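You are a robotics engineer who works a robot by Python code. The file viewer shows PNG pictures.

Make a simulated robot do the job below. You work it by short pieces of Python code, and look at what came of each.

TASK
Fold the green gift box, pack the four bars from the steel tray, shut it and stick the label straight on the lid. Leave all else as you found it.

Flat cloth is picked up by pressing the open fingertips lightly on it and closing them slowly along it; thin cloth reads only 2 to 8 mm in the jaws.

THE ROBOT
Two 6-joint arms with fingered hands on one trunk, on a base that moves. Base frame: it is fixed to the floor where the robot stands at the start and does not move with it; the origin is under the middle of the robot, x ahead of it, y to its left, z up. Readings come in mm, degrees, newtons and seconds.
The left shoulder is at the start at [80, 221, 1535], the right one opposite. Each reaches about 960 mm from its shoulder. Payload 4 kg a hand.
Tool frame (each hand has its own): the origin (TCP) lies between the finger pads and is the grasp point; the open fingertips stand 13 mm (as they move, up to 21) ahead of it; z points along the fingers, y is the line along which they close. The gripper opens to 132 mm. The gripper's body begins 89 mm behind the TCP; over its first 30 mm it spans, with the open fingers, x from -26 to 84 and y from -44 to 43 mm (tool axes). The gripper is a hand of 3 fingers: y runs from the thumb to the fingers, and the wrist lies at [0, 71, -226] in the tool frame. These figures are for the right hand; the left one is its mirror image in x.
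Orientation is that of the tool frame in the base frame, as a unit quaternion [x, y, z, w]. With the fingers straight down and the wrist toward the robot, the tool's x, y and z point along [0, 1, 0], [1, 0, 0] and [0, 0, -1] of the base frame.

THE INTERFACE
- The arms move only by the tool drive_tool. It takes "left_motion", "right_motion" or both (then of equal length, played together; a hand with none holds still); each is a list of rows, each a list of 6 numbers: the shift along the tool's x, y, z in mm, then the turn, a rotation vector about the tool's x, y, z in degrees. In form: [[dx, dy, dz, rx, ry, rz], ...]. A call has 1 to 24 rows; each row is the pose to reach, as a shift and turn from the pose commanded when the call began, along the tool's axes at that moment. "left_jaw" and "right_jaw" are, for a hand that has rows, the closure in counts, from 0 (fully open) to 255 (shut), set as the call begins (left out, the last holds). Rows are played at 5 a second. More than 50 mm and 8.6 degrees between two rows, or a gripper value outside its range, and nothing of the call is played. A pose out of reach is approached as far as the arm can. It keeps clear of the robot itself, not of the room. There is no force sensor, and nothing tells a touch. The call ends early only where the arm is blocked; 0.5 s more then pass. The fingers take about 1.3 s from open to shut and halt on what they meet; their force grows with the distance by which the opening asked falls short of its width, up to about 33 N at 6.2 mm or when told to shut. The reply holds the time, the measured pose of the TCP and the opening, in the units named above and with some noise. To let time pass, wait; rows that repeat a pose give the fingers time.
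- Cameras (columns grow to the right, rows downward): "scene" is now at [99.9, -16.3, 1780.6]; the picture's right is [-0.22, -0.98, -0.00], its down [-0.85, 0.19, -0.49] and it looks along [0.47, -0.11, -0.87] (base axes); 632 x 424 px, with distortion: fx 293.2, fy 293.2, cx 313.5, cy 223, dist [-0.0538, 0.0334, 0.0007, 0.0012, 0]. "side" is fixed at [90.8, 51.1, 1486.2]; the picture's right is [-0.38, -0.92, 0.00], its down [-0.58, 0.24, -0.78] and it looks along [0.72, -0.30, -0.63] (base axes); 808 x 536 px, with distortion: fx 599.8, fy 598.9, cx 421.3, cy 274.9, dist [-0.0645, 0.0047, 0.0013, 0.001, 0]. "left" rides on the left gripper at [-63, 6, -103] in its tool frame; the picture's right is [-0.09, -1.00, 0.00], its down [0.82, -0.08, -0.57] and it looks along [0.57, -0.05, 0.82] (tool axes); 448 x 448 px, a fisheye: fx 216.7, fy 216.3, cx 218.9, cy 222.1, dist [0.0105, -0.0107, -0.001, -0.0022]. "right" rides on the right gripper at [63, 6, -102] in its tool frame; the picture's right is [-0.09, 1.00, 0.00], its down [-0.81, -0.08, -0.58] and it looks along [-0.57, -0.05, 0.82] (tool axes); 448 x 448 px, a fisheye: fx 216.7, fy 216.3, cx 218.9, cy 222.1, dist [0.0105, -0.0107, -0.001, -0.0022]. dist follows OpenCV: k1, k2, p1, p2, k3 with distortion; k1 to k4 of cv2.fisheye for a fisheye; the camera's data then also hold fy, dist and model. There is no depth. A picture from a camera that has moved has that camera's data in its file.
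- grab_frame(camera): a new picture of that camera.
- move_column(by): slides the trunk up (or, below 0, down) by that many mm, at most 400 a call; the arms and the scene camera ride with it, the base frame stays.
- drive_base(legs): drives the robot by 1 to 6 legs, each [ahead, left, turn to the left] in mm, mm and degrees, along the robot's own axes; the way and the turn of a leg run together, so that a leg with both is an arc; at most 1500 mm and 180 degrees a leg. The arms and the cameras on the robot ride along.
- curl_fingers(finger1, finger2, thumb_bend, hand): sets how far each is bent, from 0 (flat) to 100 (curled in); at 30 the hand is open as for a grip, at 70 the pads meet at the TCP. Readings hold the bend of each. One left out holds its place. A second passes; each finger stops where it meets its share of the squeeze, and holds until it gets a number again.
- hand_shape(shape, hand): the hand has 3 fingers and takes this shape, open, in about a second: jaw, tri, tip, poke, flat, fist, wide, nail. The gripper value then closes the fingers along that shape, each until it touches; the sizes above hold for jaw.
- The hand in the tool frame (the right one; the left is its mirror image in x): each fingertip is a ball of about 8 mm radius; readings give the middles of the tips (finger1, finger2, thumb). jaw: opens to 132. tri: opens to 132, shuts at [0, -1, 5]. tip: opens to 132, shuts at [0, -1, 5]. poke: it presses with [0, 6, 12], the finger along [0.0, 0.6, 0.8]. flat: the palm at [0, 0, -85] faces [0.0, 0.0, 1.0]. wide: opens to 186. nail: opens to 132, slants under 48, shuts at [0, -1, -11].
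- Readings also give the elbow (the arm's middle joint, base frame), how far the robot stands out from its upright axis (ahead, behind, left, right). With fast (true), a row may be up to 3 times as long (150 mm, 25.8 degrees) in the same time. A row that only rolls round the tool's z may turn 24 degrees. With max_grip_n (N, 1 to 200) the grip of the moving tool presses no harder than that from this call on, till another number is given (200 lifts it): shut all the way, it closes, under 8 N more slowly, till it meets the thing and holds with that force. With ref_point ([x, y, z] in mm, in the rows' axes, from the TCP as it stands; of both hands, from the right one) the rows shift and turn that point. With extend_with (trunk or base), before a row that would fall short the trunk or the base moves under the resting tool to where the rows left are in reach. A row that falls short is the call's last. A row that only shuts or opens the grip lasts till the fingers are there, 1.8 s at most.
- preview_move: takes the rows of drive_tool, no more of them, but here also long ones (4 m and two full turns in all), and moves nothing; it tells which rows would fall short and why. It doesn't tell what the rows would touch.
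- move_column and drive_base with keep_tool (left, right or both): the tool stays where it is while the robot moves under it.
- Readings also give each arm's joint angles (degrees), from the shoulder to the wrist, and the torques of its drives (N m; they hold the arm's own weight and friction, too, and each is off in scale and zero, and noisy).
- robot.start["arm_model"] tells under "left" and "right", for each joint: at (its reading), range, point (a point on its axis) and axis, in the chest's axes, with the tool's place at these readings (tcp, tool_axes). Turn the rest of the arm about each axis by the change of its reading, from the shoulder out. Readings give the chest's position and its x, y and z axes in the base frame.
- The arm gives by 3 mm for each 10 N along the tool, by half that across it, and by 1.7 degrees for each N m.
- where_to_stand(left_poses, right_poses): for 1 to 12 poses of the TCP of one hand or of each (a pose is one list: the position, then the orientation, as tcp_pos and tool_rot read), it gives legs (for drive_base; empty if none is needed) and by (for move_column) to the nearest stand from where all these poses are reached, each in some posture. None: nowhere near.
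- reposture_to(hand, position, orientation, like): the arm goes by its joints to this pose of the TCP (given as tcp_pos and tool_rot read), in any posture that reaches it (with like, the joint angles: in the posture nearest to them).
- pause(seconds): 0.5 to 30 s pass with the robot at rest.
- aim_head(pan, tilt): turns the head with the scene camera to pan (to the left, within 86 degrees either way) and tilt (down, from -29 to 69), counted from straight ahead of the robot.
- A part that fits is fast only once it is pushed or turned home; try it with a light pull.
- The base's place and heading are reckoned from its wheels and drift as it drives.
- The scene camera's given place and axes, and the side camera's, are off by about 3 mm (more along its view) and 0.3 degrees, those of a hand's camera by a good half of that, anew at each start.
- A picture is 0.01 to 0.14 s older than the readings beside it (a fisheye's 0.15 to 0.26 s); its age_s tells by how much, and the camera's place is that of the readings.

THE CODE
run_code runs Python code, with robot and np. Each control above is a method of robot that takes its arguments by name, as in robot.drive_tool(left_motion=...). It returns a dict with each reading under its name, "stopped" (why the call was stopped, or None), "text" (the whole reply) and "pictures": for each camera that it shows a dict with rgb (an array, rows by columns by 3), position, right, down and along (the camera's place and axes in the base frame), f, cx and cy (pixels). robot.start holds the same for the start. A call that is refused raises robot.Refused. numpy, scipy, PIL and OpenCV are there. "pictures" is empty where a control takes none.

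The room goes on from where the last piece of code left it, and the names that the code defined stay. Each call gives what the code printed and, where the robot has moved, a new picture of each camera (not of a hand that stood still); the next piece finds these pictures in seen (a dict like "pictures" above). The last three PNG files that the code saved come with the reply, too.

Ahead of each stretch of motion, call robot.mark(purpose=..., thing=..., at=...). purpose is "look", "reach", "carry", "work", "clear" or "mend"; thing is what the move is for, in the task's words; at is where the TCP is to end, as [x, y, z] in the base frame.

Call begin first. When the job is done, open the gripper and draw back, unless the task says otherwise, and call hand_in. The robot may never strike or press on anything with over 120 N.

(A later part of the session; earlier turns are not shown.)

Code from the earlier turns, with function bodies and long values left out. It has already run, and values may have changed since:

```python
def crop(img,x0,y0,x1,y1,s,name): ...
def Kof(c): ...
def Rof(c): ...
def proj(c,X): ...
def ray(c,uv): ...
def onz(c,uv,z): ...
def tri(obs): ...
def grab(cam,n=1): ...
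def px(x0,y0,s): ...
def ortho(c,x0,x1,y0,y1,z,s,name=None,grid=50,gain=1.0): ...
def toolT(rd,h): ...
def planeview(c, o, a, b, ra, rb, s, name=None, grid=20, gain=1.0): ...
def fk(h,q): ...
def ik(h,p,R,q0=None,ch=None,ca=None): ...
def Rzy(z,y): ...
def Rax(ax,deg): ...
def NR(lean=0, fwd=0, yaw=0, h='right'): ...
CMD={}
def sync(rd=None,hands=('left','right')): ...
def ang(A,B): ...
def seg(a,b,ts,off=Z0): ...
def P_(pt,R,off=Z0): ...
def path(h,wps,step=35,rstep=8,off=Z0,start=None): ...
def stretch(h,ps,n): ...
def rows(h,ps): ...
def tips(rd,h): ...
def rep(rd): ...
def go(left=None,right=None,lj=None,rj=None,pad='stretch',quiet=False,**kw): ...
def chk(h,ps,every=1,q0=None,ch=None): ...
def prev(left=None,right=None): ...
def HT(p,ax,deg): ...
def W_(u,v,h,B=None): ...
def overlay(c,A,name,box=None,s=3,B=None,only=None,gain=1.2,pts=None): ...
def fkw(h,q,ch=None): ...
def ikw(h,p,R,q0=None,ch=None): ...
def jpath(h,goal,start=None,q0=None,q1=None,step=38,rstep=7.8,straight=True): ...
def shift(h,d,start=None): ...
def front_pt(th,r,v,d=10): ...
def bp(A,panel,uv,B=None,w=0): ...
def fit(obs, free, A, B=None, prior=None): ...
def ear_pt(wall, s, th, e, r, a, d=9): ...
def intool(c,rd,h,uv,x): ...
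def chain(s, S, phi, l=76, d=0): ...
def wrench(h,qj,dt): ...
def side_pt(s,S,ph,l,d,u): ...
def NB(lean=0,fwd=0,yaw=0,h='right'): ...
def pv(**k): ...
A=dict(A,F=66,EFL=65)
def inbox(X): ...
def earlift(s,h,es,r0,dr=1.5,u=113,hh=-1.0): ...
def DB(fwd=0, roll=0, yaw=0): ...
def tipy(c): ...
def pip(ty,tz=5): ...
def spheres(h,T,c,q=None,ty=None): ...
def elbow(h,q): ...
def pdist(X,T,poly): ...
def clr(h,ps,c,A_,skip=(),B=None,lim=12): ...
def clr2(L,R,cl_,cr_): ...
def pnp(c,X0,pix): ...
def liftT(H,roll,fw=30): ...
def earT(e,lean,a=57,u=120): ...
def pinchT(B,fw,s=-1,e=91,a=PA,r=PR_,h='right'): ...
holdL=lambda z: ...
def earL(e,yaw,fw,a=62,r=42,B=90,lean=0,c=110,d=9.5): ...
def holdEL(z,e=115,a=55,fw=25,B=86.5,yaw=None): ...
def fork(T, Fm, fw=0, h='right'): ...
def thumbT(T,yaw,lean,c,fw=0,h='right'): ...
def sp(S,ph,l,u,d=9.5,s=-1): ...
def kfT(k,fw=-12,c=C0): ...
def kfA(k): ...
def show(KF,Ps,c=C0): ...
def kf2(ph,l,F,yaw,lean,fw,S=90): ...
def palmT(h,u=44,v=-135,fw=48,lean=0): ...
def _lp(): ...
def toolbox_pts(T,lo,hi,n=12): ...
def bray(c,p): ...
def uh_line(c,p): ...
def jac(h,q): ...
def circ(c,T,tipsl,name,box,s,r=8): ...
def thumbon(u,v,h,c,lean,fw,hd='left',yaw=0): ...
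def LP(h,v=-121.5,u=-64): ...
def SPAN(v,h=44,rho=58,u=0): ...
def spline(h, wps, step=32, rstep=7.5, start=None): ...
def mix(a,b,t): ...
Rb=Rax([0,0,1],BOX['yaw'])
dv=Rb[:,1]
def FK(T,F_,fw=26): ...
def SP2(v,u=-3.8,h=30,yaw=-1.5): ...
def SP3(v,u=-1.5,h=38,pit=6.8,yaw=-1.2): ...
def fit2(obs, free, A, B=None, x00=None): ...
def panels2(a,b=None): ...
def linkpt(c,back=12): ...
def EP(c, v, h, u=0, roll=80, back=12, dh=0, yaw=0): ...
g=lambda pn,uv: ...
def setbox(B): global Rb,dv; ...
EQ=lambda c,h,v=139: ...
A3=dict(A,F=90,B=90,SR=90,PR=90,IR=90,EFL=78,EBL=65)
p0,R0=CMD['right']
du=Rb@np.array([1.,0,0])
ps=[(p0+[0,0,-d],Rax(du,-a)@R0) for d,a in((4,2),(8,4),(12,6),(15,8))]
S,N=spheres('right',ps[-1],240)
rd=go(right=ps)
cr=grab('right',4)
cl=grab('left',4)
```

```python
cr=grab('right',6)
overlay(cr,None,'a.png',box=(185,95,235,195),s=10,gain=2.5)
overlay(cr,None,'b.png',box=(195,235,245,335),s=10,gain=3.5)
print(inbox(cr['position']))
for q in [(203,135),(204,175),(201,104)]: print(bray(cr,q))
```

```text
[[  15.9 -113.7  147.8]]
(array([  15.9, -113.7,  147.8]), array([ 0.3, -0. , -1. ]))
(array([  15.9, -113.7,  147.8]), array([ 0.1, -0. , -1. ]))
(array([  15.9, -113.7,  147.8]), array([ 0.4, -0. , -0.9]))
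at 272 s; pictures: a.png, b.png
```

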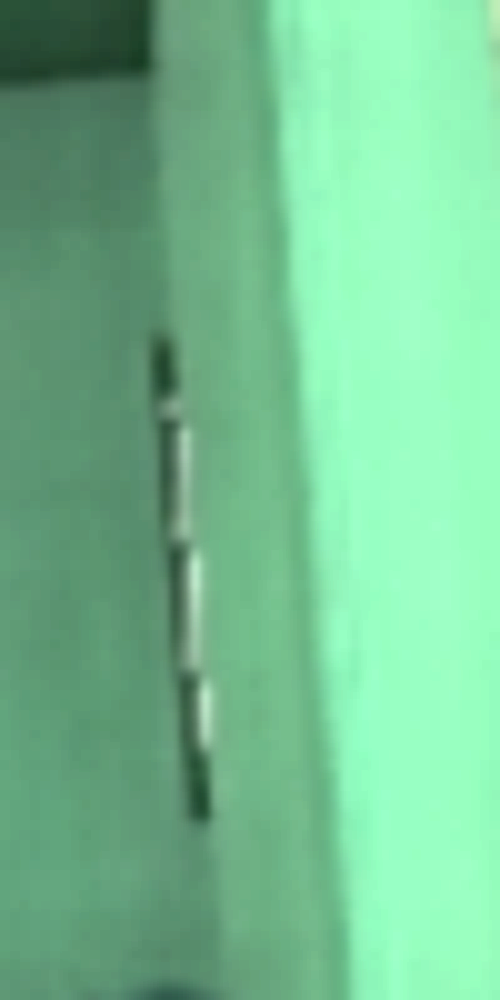

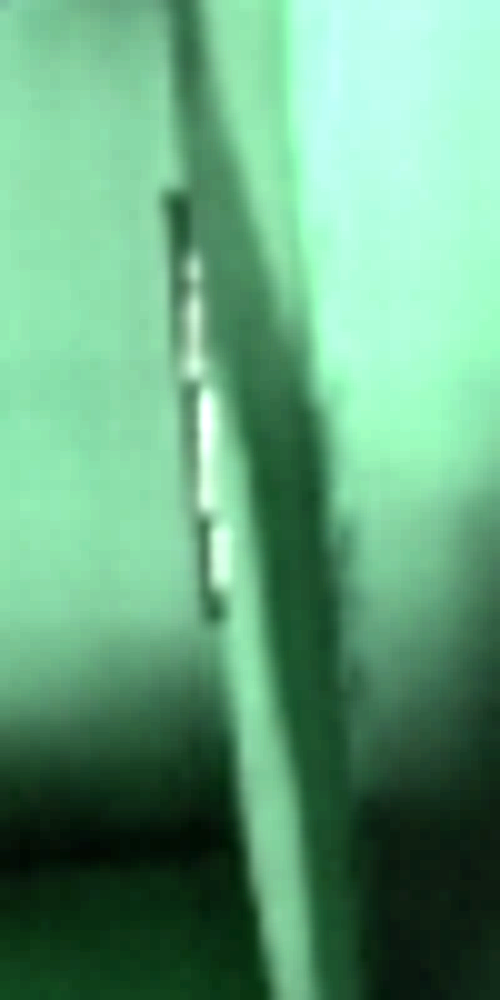

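```python
p0,R0=CMD['right']
ps=[(p0+[0,0,-d],Rax(dv,-a)@R0) for d,a in((0,3),(.5,6),(1,9),(1.5,12))]
chk('right',ps)
pL=[shift('left',[0,0,-d]) for d in(1,2,3,4)]
robot.mark(purpose='work',thing='green gift box right inner wall',at=list(map(float,ps[-1][0])))
rd=go(right=ps,left=pL,lj=140)
print(inbox(tips(rd,'right')),inbox(tips(rd,'left')))
print([l for l in rd['text'].split('\n') if not l.startswith(('left_','right_'))][:3])
cr=grab('right',4); cl=grab('left',4)
overlay(cr,None,'a.png',box=(165,15,235,85),s=14,gain=2)
overlay(cl,None,'b.png',box=(215,80,275,120),s=16,gain=3)
```

```text
right 4 rows; worst 0.0 qmin [  0.2  -7.    0.   90.9  38.2 -70.9  54.2] qmax [  0.8  -2.9   0.   91.5  43.2 -62.   63.6] end [  0.8  -7.    0.   91.5  43.2 -62.   54.2]
t 273.8 stopped None chest [123.7, -211.9, 1439.9]
left tcp [ 631.2 -127.5  885.3] err [ 2.1  4.1 10. ] aerr [-0.1 -1.   0. ] w 56.9 q [13.4, -3.9, 0.0, 74.2, 94.8, -51.8, 163.9]
   tips [[594.9, -140.7, 877.1], [596.8, -139.9, 901.2], [668.2, -124.9, 880.7]] local [[-12.3, 36.9, 6.8], [11.7, 37.9, 4.4], [0.4, -37.1, 4.8]] tq [-0.4, -2.04, -0.69, -3.37, -4.1, 0.84, -1.9]
right tcp [ 664.4 -381.4  828.4] err [ 0.3  0.1 17.8] aerr [-0.  -1.1 -0. ] w 16.0 q [0.5, -8.5, 0.0, 95.8, 42.4, -62.8, 55.7]
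   tips [[677.0, -390.3, 834.8], [658.3, -393.1, 819.4], [662.9, -371.7, 827.9]] local [[12.3, 10.7, 3.6], [-12.1, 9.8, 3.6], [0.0, -9.8, -1.1]] tq [2.08, -6.96, -0.65, -9.12, -2.5, -2.16, 1.54]
[[  17.8 -134.7   32.8]
 [  -1.1 -135.3   17.4]
 [   5.9 -114.6   25.9]] [[-34.6 122.7  75.1]
 [-32.7 123.3  99.2]
 [ 40.  129.8  78.7]]
['clock: 273.8', "left joints allow a turn about the tool's z of: [90.0, 0.0]", "right joints allow a turn about the tool's z of: [70.0, -270.0]"]
at 274 s; pictures: scene, right, side, a.png, b.png
```

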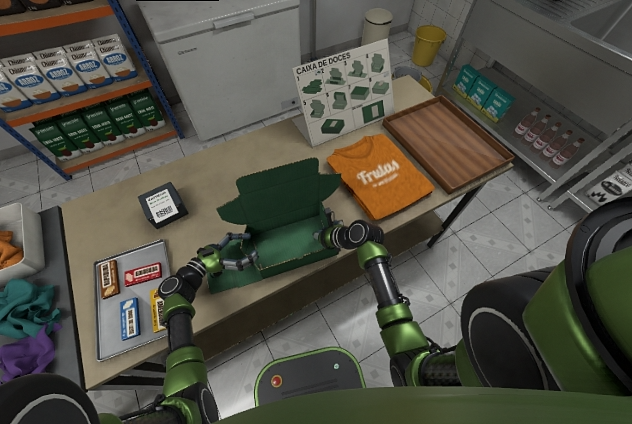

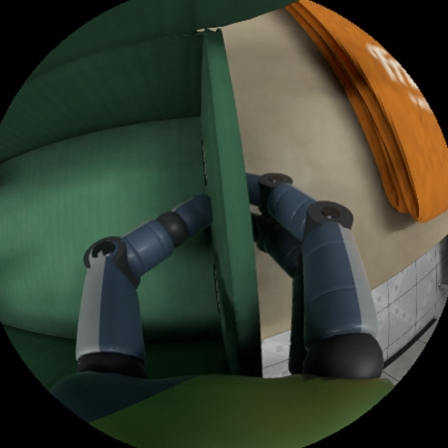

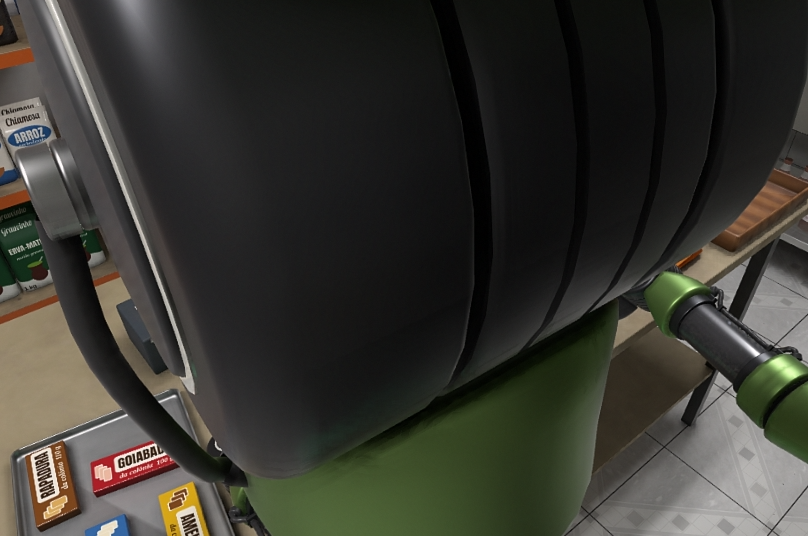

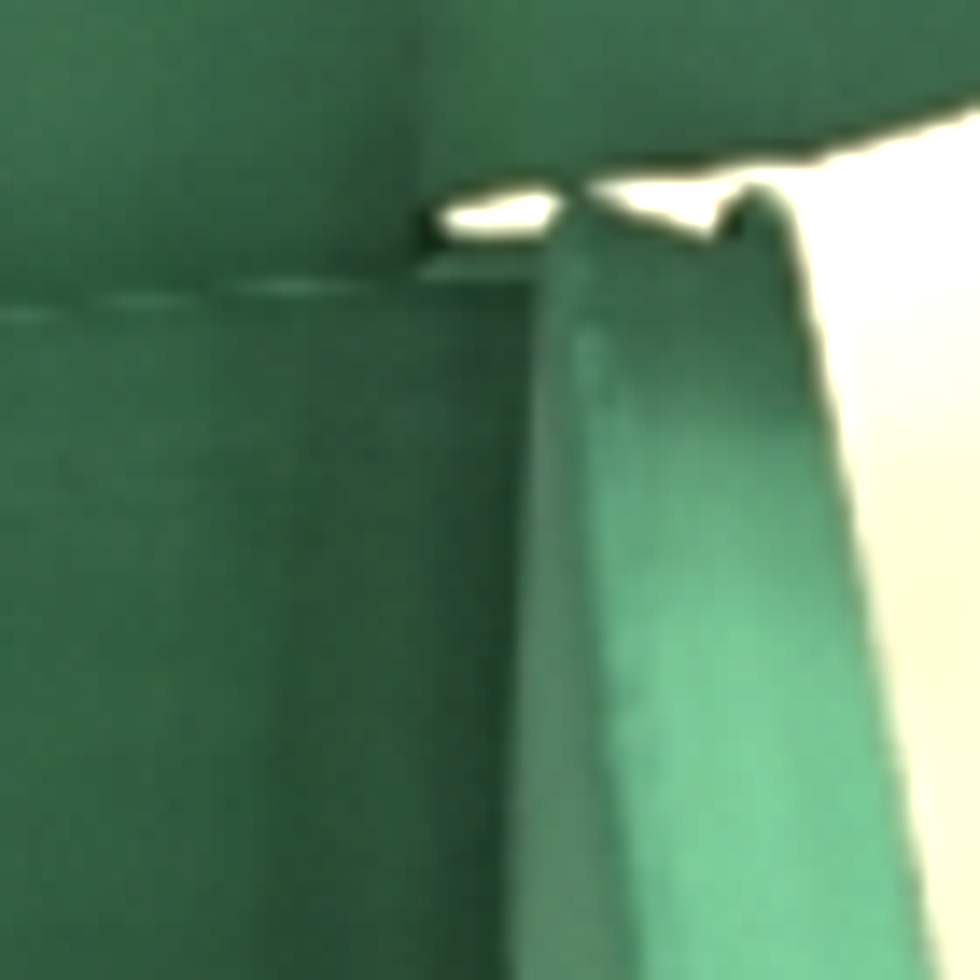

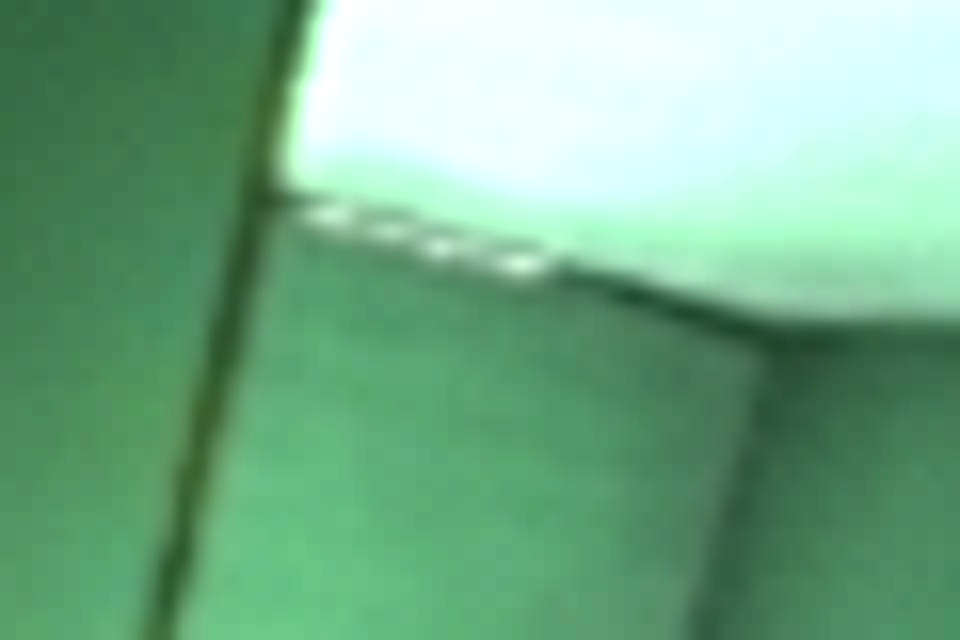

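```python
p0,R0=CMD['right']
ps=[(p0+[0,0,d],Rax(dv,-a)@R0) for d,a in((2,2),(3.5,4),(5,6),(6,8))]
chk('right',ps)
robot.mark(purpose='work',thing='green gift box right inner wall',at=list(map(float,ps[-1][0])))
rd=go(right=ps,max_grip_n=10)
print(inbox(tips(rd,'right')),inbox(tips(rd,'left')))
print([l for l in rd['text'].split('\n') if not l.startswith(('left_','right_'))][:3])
cr=grab('right',4); cl=grab('left',4)
overlay(cr,None,'a.png',box=(165,15,235,85),s=14,gain=2)
overlay(cl,None,'b.png',box=(215,80,275,120),s=16,gain=3)
```

```text
right 4 rows; worst 0.0 qmin [  1.  -10.1   0.   91.8  44.5 -60.3  44.5] qmax [  1.5  -7.9   0.   92.   49.3 -55.1  52. ] end [  1.5 -10.1   0.   91.8  49.3 -55.1  44.5]
t 275.4 stopped None chest [126.4, -212.5, 1439.8]
left tcp [ 631.5 -127.3  886.5] err [ 2.4  4.3 11.2] aerr [-0.1 -0.9  0.2] w 60.3 q [13.4, -4.2, 0.0, 74.7, 94.8, -51.5, 164.1]
   tips [[593.5, -139.4, 879.5], [597.1, -139.8, 902.4], [670.4, -124.3, 881.3]] local [[-11.5, 38.5, 5.2], [11.7, 37.9, 4.4], [0.1, -39.1, 4.8]] tq [-0.88, -1.23, -0.83, -4.91, -4.48, 1.35, -2.12]
right tcp [ 662.5 -382.5  824.9] err [-1.6 -1.   8.3] aerr [-0.5  1.6 -0.7] w 11.0 q [0.8, -10.8, 0.0, 94.9, 46.5, -56.6, 49.0]
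   tips [[675.7, -391.9, 831.9], [657.7, -394.7, 814.8], [663.6, -371.6, 822.3]] local [[12.9, 11.1, 4.9], [-12.1, 10.4, 4.4], [0.5, -11.1, 2.0]] tq [2.8, 0.39, -0.69, -1.2, -1.44, 0.06, 0.14]
[[  16.3 -136.2   29.9]
 [  -1.9 -136.9   12.8]
 [   6.7 -114.6   20.3]] [[-35.9 124.2  77.5]
 [-32.3 123.4 100.4]
 [ 42.3 130.3  79.3]]
['clock: 275.4', "right joints allow a turn about the tool's z of: [60.0, -270.0]", 'trunk travel left (down, up): [-693.0, 147.0]']
at 275 s; pictures: scene, right, left, side, a.png, b.png
```

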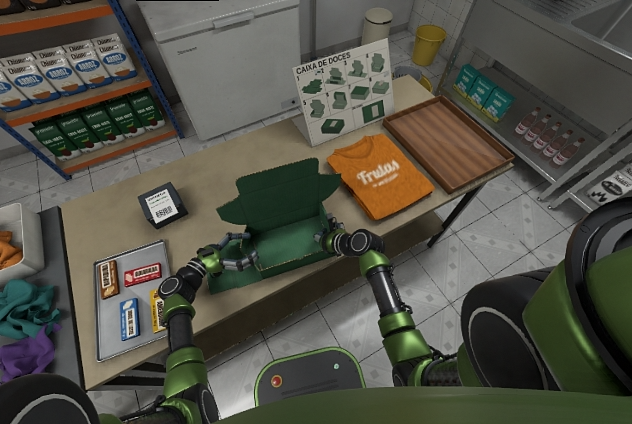

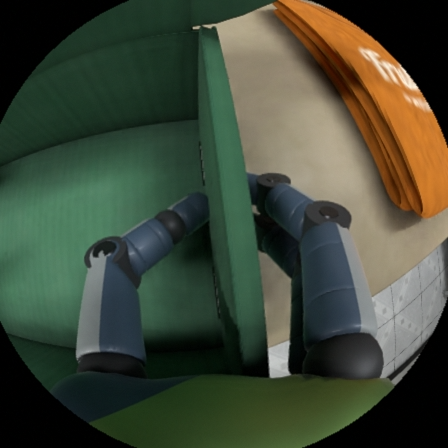

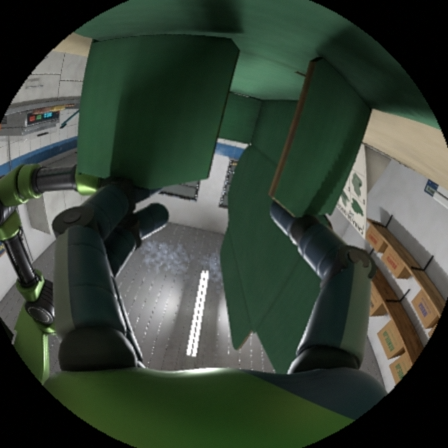

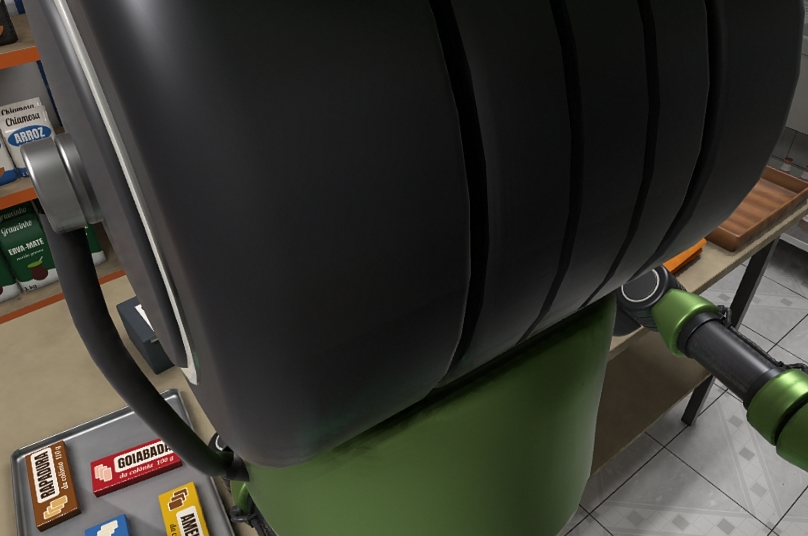

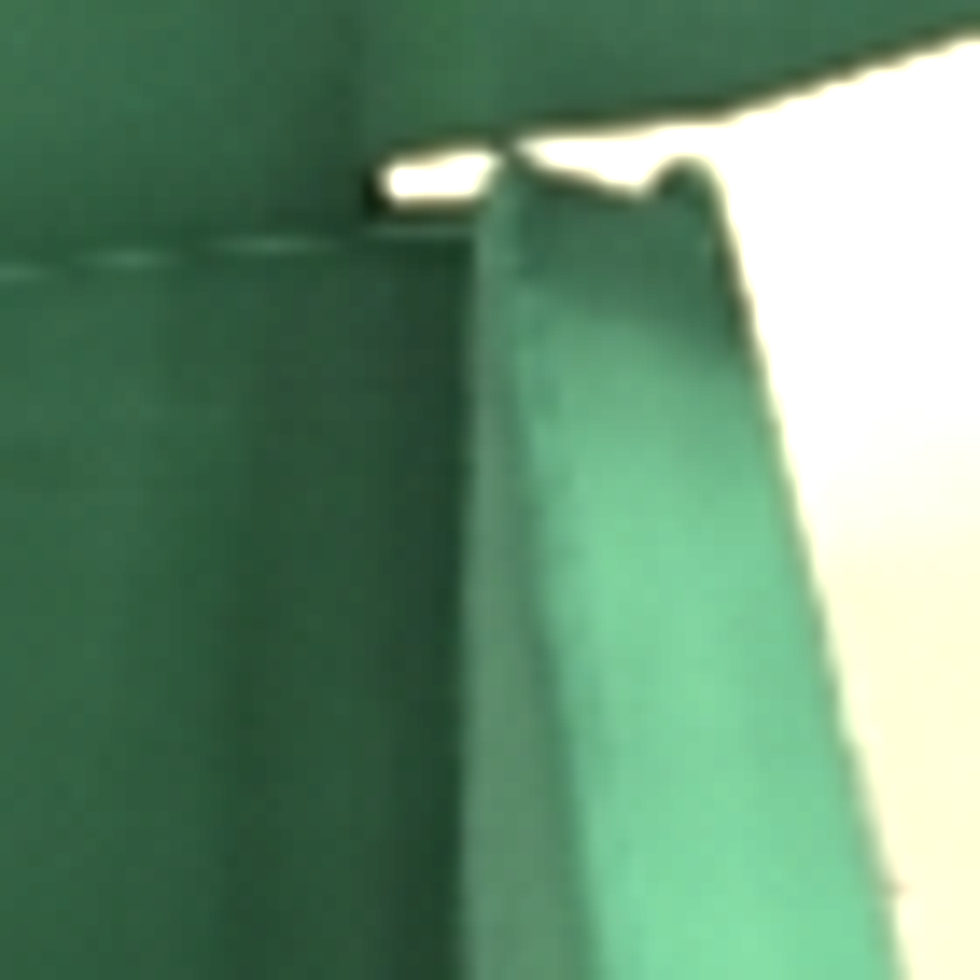

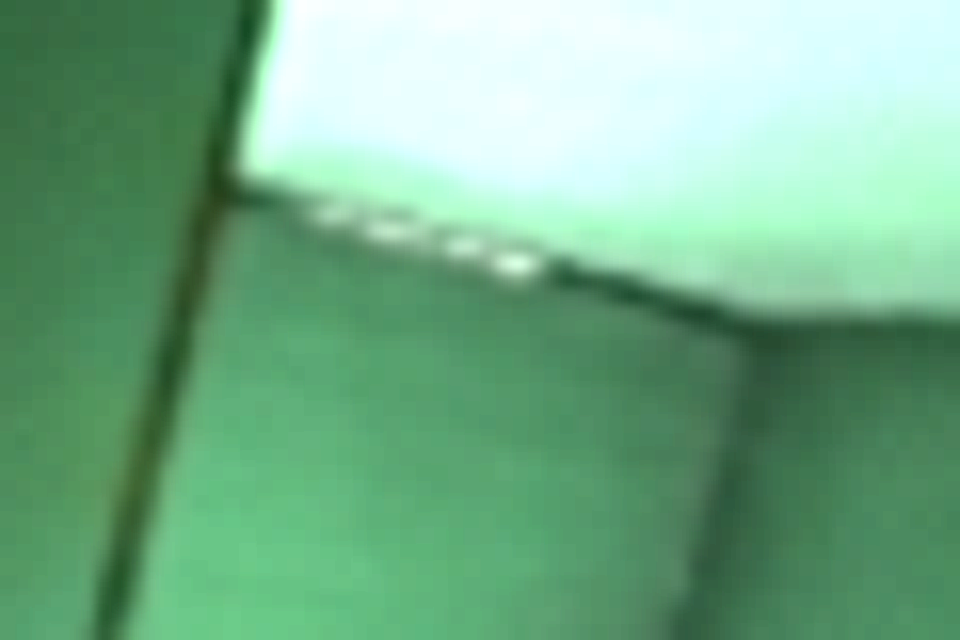

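```python
p0,R0=CMD['right']
ps=[(p0+[0,0,-d],Rax(dv,-a)@R0) for d,a in((3,1.3),(6.5,2.7),(10,4))]
robot.mark(purpose='work',thing='green gift box right inner wall',at=list(map(float,ps[-1][0])))
rd=go(right=ps)
print(inbox(tips(rd,'right')),inbox(tips(rd,'left')))
print([l for l in rd['text'].split('\n') if not l.startswith(('left_','right_'))][:3])
cr=grab('right',4); cl=grab('left',4)
overlay(cr,None,'a.png',box=(165,15,235,85),s=14,gain=2)
overlay(cl,None,'b.png',box=(215,80,275,120),s=16,gain=3)
```

```text
t 276.6 stopped None chest [124.8, -211.6, 1440.4]
left tcp [ 629.5 -128.9  886.4] err [ 0.4  2.7 11.1] aerr [-0.5  1.  -0.1] w 46.3 q [13.1, -4.2, 0.0, 74.9, 93.2, -51.3, 166.8]
   tips [[589.5, -140.0, 880.0], [607.2, -137.3, 902.1], [651.8, -125.4, 882.7]] local [[-12.6, 39.9, 4.2], [12.1, 25.7, 2.9], [0.0, -22.9, 0.9]] tq [2.54, -0.19, -0.65, -3.18, -4.9, 2.51, -4.11]
right tcp [ 665.4 -382.7  818.3] err [ 1.3 -1.2 11.7] aerr [-1.   2.4 -1.5] w 12.8 q [0.5, -11.5, 0.0, 93.0, 49.0, -51.9, 44.6]
   tips [[677.2, -391.0, 825.6], [660.4, -393.1, 809.3], [666.7, -371.3, 815.0]] local [[12.1, 9.7, 4.5], [-11.3, 8.8, 3.0], [0.0, -11.7, 2.4]] tq [3.16, -5.87, -0.56, -6.8, -2.09, -1.08, 0.7]
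[[  17.9 -135.4   23.6]
 [   1.  -135.6    7.3]
 [   9.8 -114.7   13. ]] [[-40.  124.   78. ]
 [-22.  124.7 100.1]
 [ 23.7 131.3  80.7]]
['clock: 276.6', "right joints allow a turn about the tool's z of: [60.0, -270.0]", 'trunk travel left (down, up): [-693.0, 147.0]']
at 278 s; pictures: scene, right, left, side, a.png, b.png
```

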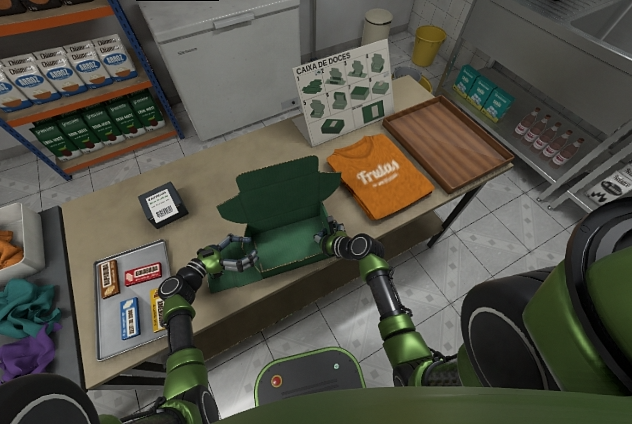

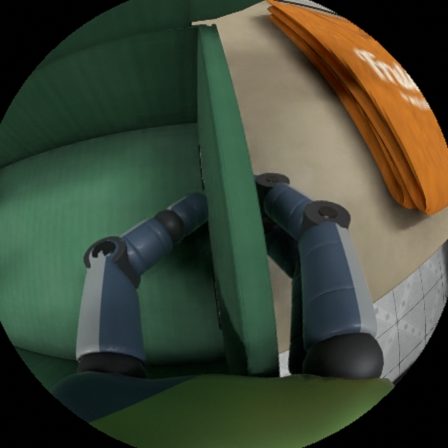

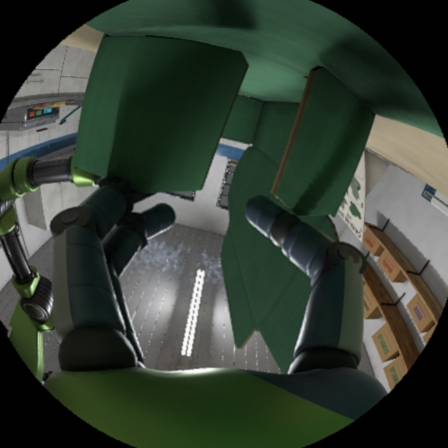

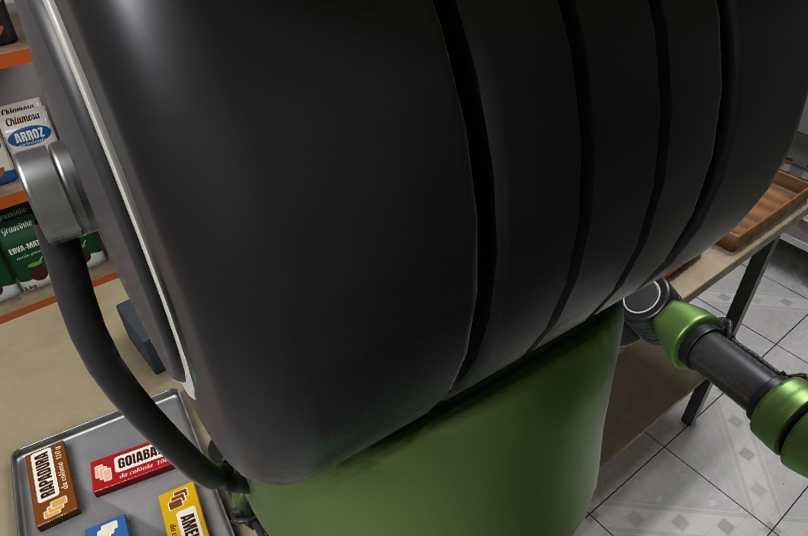

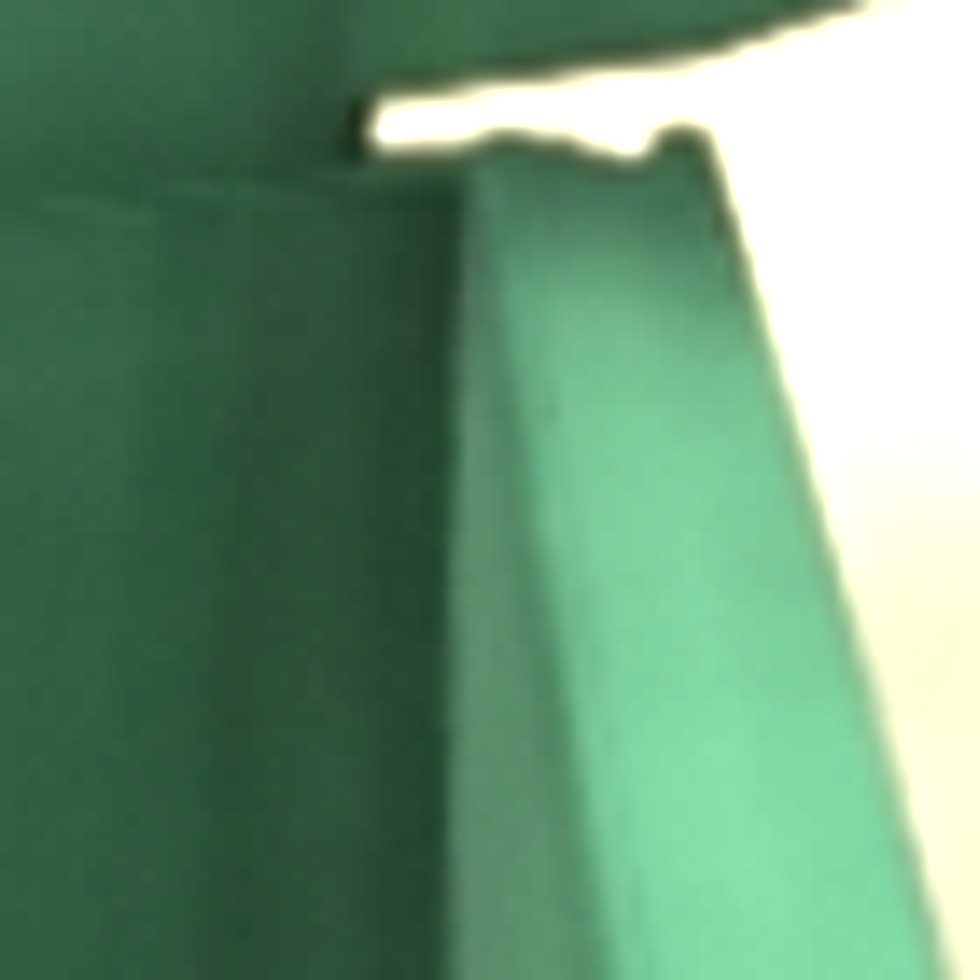

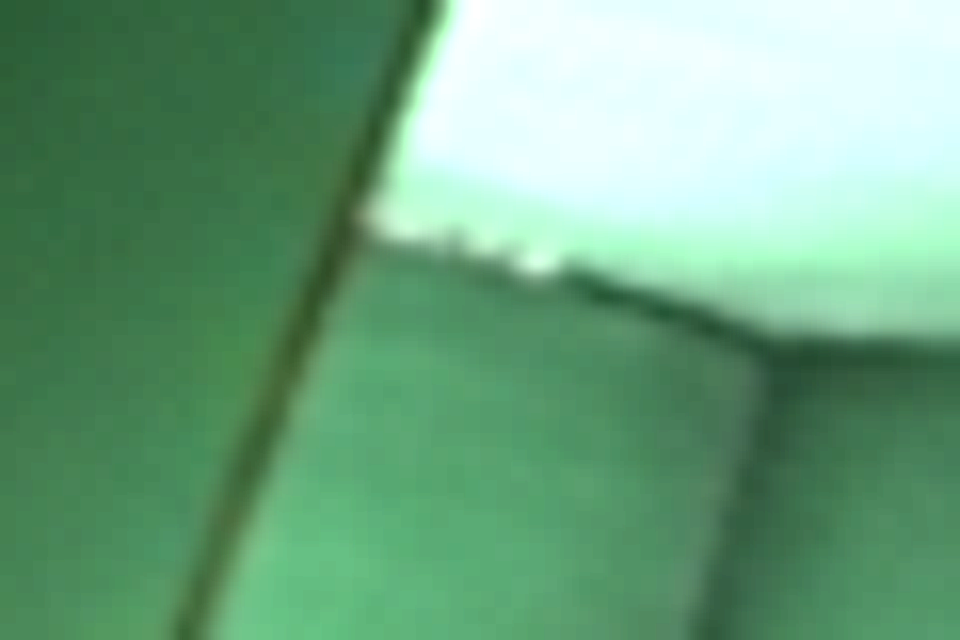

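```python
cs=grab('scene',4); cl=grab('left',2); cr=grab('right',2)
overlay(cs,None,'a.png',box=(280,205,380,285),s=11,gain=1.8)
overlay(cl,dict(A,F=90,B=90,SR=90,PR=90,IR=90,EFL=80,EBL=68),'b.png',box=(40,10,400,300),s=3,gain=2.2)
overlay(cr,dict(A,F=90,B=90,SR=90,PR=90,IR=90,EFL=80,EBL=68),'c.png',box=(20,0,380,400),s=3,gain=2)
p,R=toolT(rd,'right'); print(((np.array([W_(u,v,h) for u,v,h in((-79,-122,85),(-60,-122,85),(-40,-122,85),(-81,-100,80),(-81,-80,80))])-p)@R))
```

```text
[[  -7.9   12.5 -109.3]
 [   5.    11.1  -95.4]
 [  18.6    9.6  -80.8]
 [ -11.7   -9.7 -110.8]
 [ -10.7  -29.5 -113.8]]
at 278 s; pictures: a.png, b.png, c.png
```

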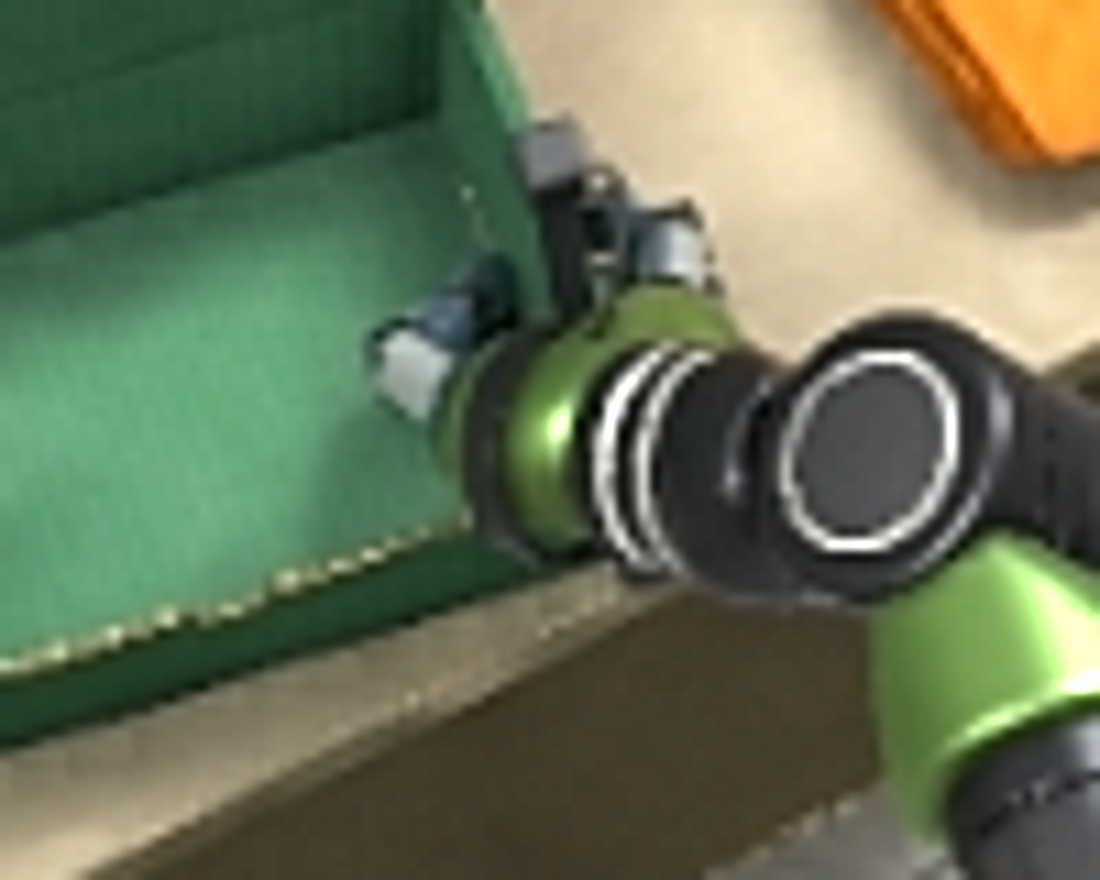

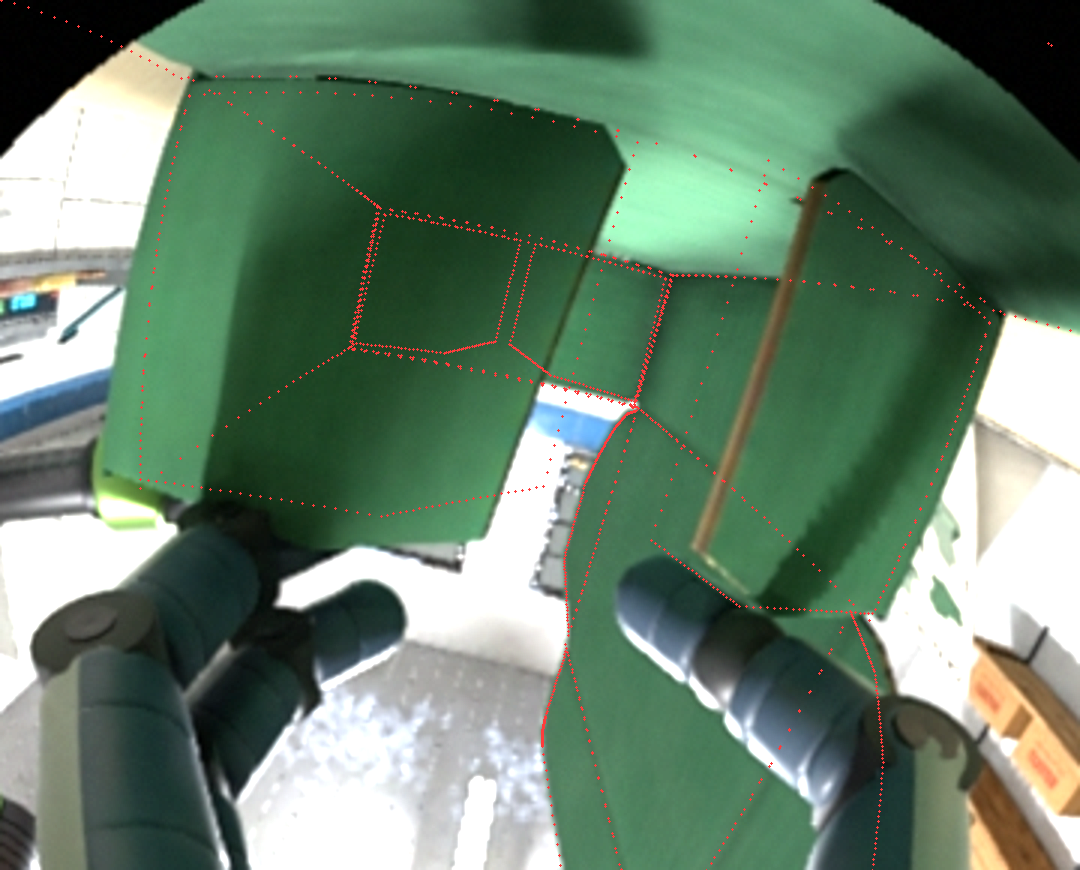

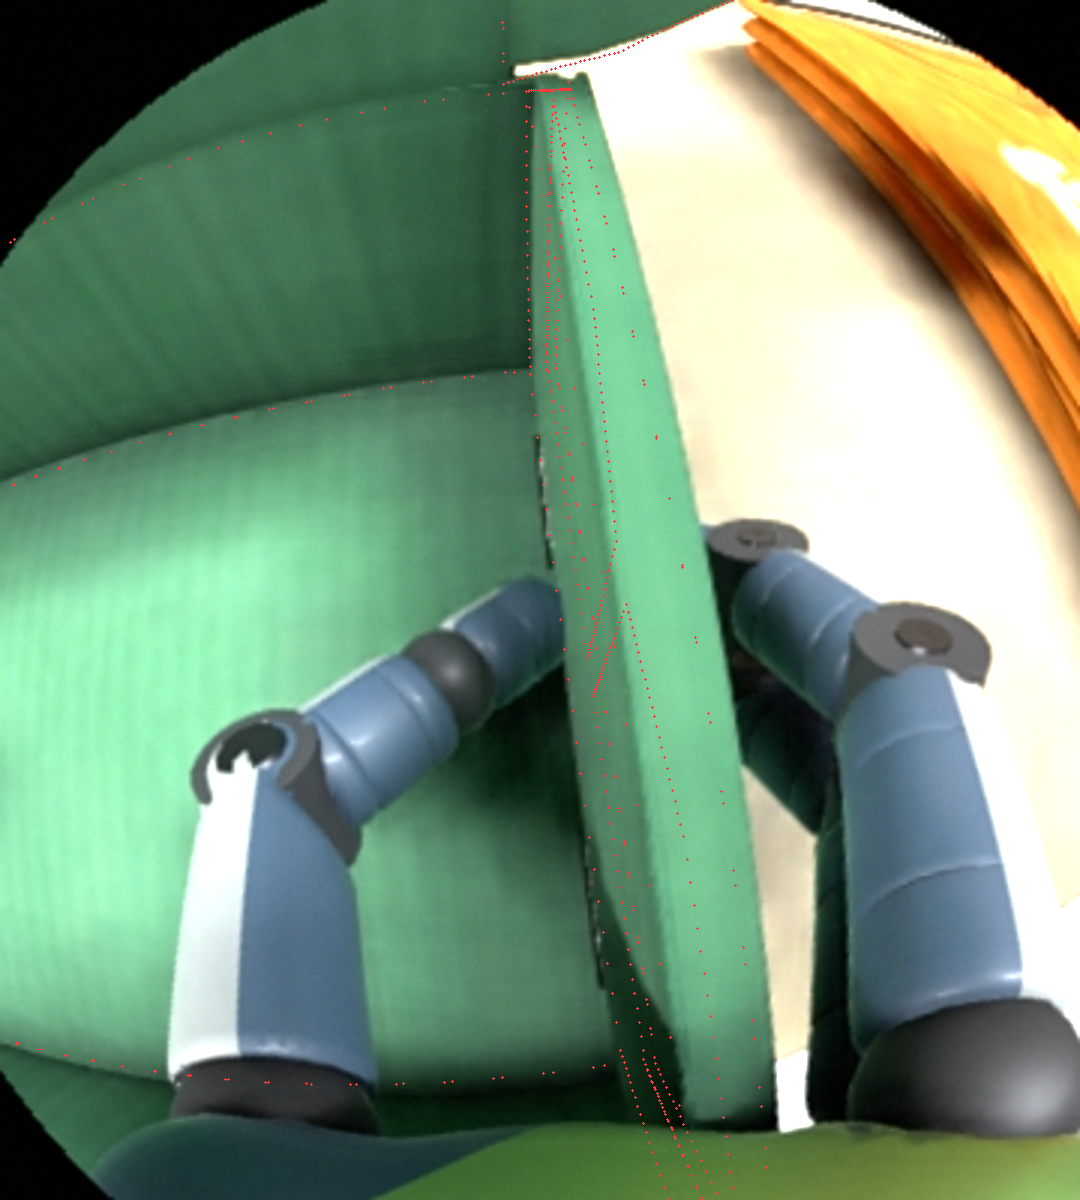

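```python
p0,R0=CMD['right']
ps=[(p0+[0,0,d],Rax(dv,a)@R0) for d,a in((1.5,4),(3,8),(4,12),(5,16))]
robot.mark(purpose='work',thing='green gift box right inner wall',at=list(map(float,ps[-1][0])))
rd=go(right=ps,max_grip_n=14)
print(inbox(tips(rd,'right')),inbox(tips(rd,'left')))
print([l for l in rd['text'].split('\n') if not l.startswith(('left_','right_'))][:3])
cr=grab('right',4); cl=grab('left',4)
overlay(cr,None,'a.png',box=(165,0,235,70),s=14,gain=2)
overlay(cl,None,'b.png',box=(215,80,275,120),s=16,gain=3)
```

```text
t 278.8 stopped None chest [124.9, -213.1, 1439.9]
left tcp [ 628.8 -125.4  887.8] err [-0.3  6.2 12.5] aerr [ 0.5 -0.9  0.6] w 50.0 q [13.6, -4.9, 0.0, 75.8, 94.1, -51.1, 164.7]
   tips [[593.3, -135.9, 879.7], [596.0, -140.3, 904.2], [654.3, -121.9, 884.6]] local [[-12.2, 35.6, 4.0], [12.6, 36.9, 6.6], [0.2, -25.9, 1.9]] tq [-1.93, -0.08, -0.68, -5.64, -4.64, 2.24, -2.18]
right tcp [ 666.1 -383.2  818.5] err [ 2.  -1.7  6.9] aerr [-0.3 -0.8 -0.2] w 12.5 q [0.3, -6.4, 0.0, 93.9, 40.2, -65.8, 59.2]
   tips [[679.5, -392.3, 823.4], [659.6, -394.9, 809.5], [665.9, -372.5, 816.2]] local [[12.2, 10.9, 4.4], [-12.2, 9.7, 4.3], [0.2, -10.9, 1.1]] tq [-0.04, 1.32, -0.44, 0.29, -0.44, -1.49, 0.78]
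[[  20.1 -137.    21.4]
 [  -0.  -137.3    7.5]
 [   8.9 -115.8   14.2]] [[-35.6 127.7  77.7]
 [-33.5 123.  102.2]
 [ 26.6 134.5  82.6]]
['clock: 278.8', "right joints allow a turn about the tool's z of: [70.0, -270.0]", 'trunk travel left (down, up): [-693.0, 147.0]']
at 279 s; pictures: scene, right, side, a.png, b.png
```

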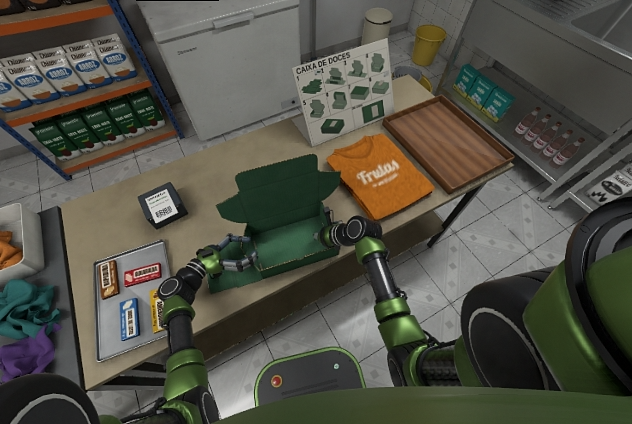

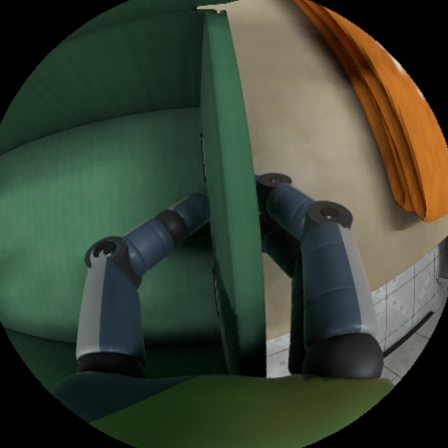

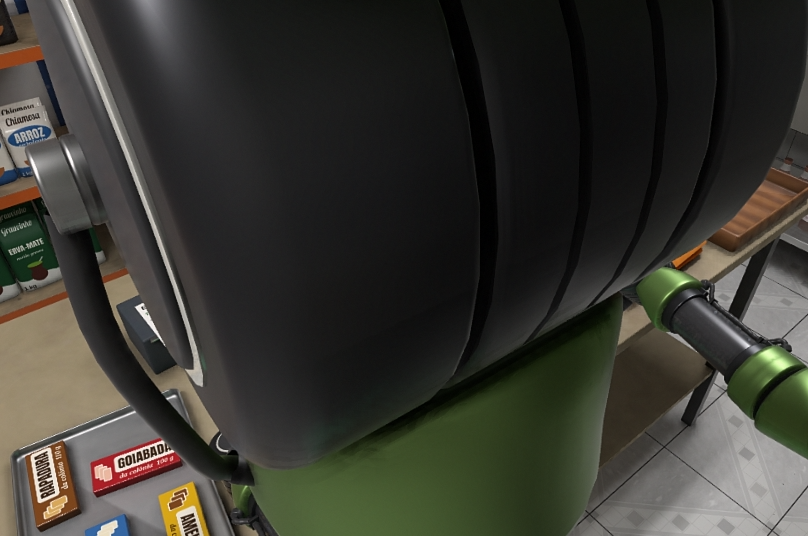

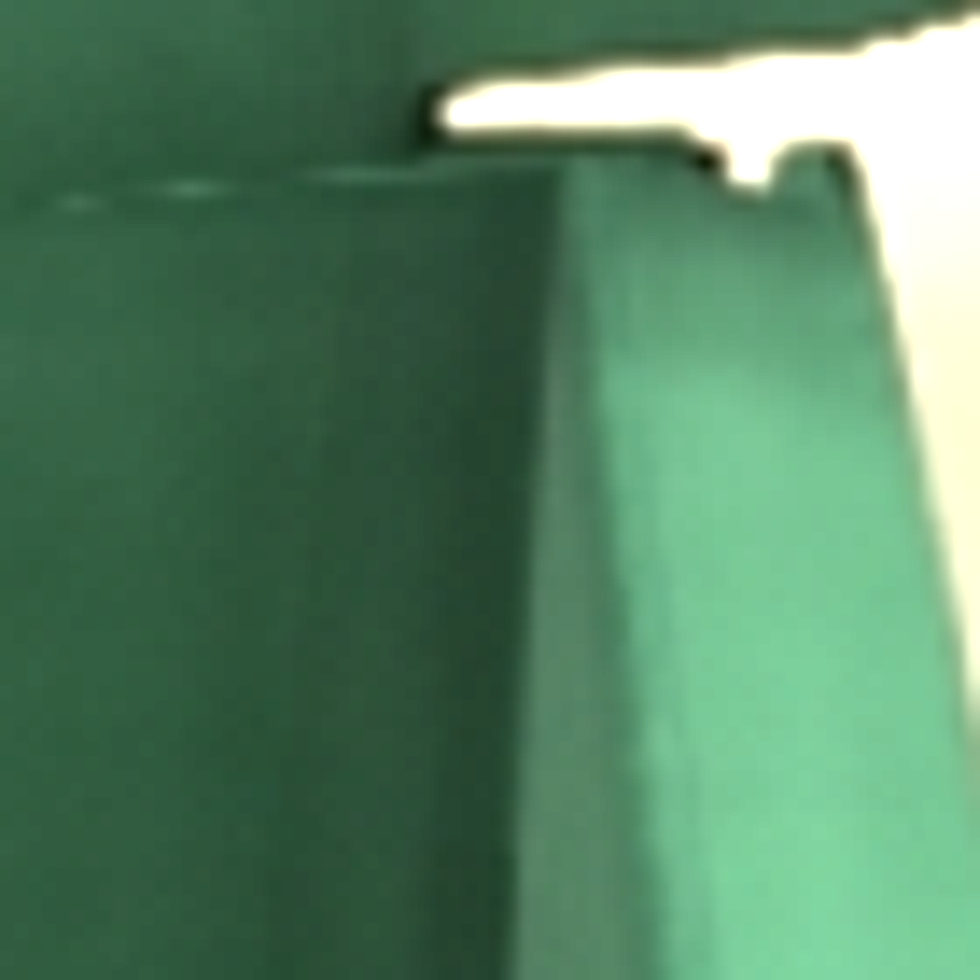

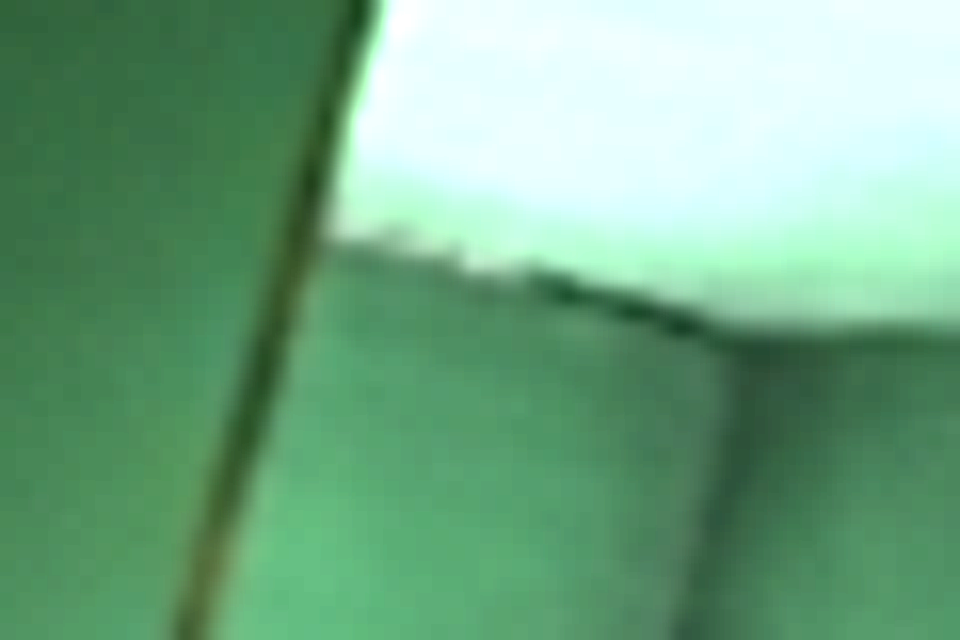

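```python
p0,R0=CMD['right']
ps=[(p0+[0,0,6]+dv*1.5,R0),(p0+[0,0,10]+dv*3,R0)]
robot.mark(purpose='work',thing='green gift box right inner wall',at=list(map(float,ps[-1][0])))
rd=go(right=ps,rj=222)
print(inbox(tips(rd,'right')),inbox(tips(rd,'left')))
cr=grab('right',3); cl=grab('left',3)
overlay(cr,None,'a.png',box=(120,0,320,330),s=3,gain=2)
overlay(cl,None,'b.png',box=(215,80,275,120),s=16,gain=3)
```

```text
t 279.8 stopped None chest [126.6, -213.3, 1440.8]
left tcp [ 630.3 -126.4  886. ] err [ 1.2  5.2 10.7] aerr [ 0.5 -1.   0.5] w 49.5 q [13.6, -4.9, 0.0, 75.7, 94.3, -51.2, 164.5]
   tips [[596.6, -138.1, 877.6], [597.5, -141.3, 902.3], [655.9, -122.9, 882.9]] local [[-12.1, 34.1, 5.6], [12.6, 36.9, 6.6], [0.2, -25.9, 1.9]] tq [-1.87, -0.23, -0.79, -5.61, -4.64, 1.95, -2.13]
right tcp [ 663.2 -380.6  823.2] err [-0.5 -2.1  1.6] aerr [-0.1  0.  -0.1] w 15.8 q [-0.1, -6.6, 0.0, 95.1, 39.7, -67.0, 60.6]
   tips [[677.6, -394.2, 827.7], [657.5, -396.5, 814.0], [663.0, -368.7, 821.0]] local [[12.1, 15.4, 5.3], [-12.3, 13.8, 5.3], [0.5, -12.1, 1.0]] tq [-1.61, 8.24, -0.54, 6.18, 1.01, -0.04, -0.17]
[[  17.9 -138.7   25.7]
 [  -2.3 -138.6   12. ]
 [   6.5 -111.6   19. ]] [[-32.6 125.1  75.6]
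 [-32.1 121.9 100.3]
 [ 28.  133.3  80.9]]
at 280 s; pictures: scene, right, side, a.png, b.png
```

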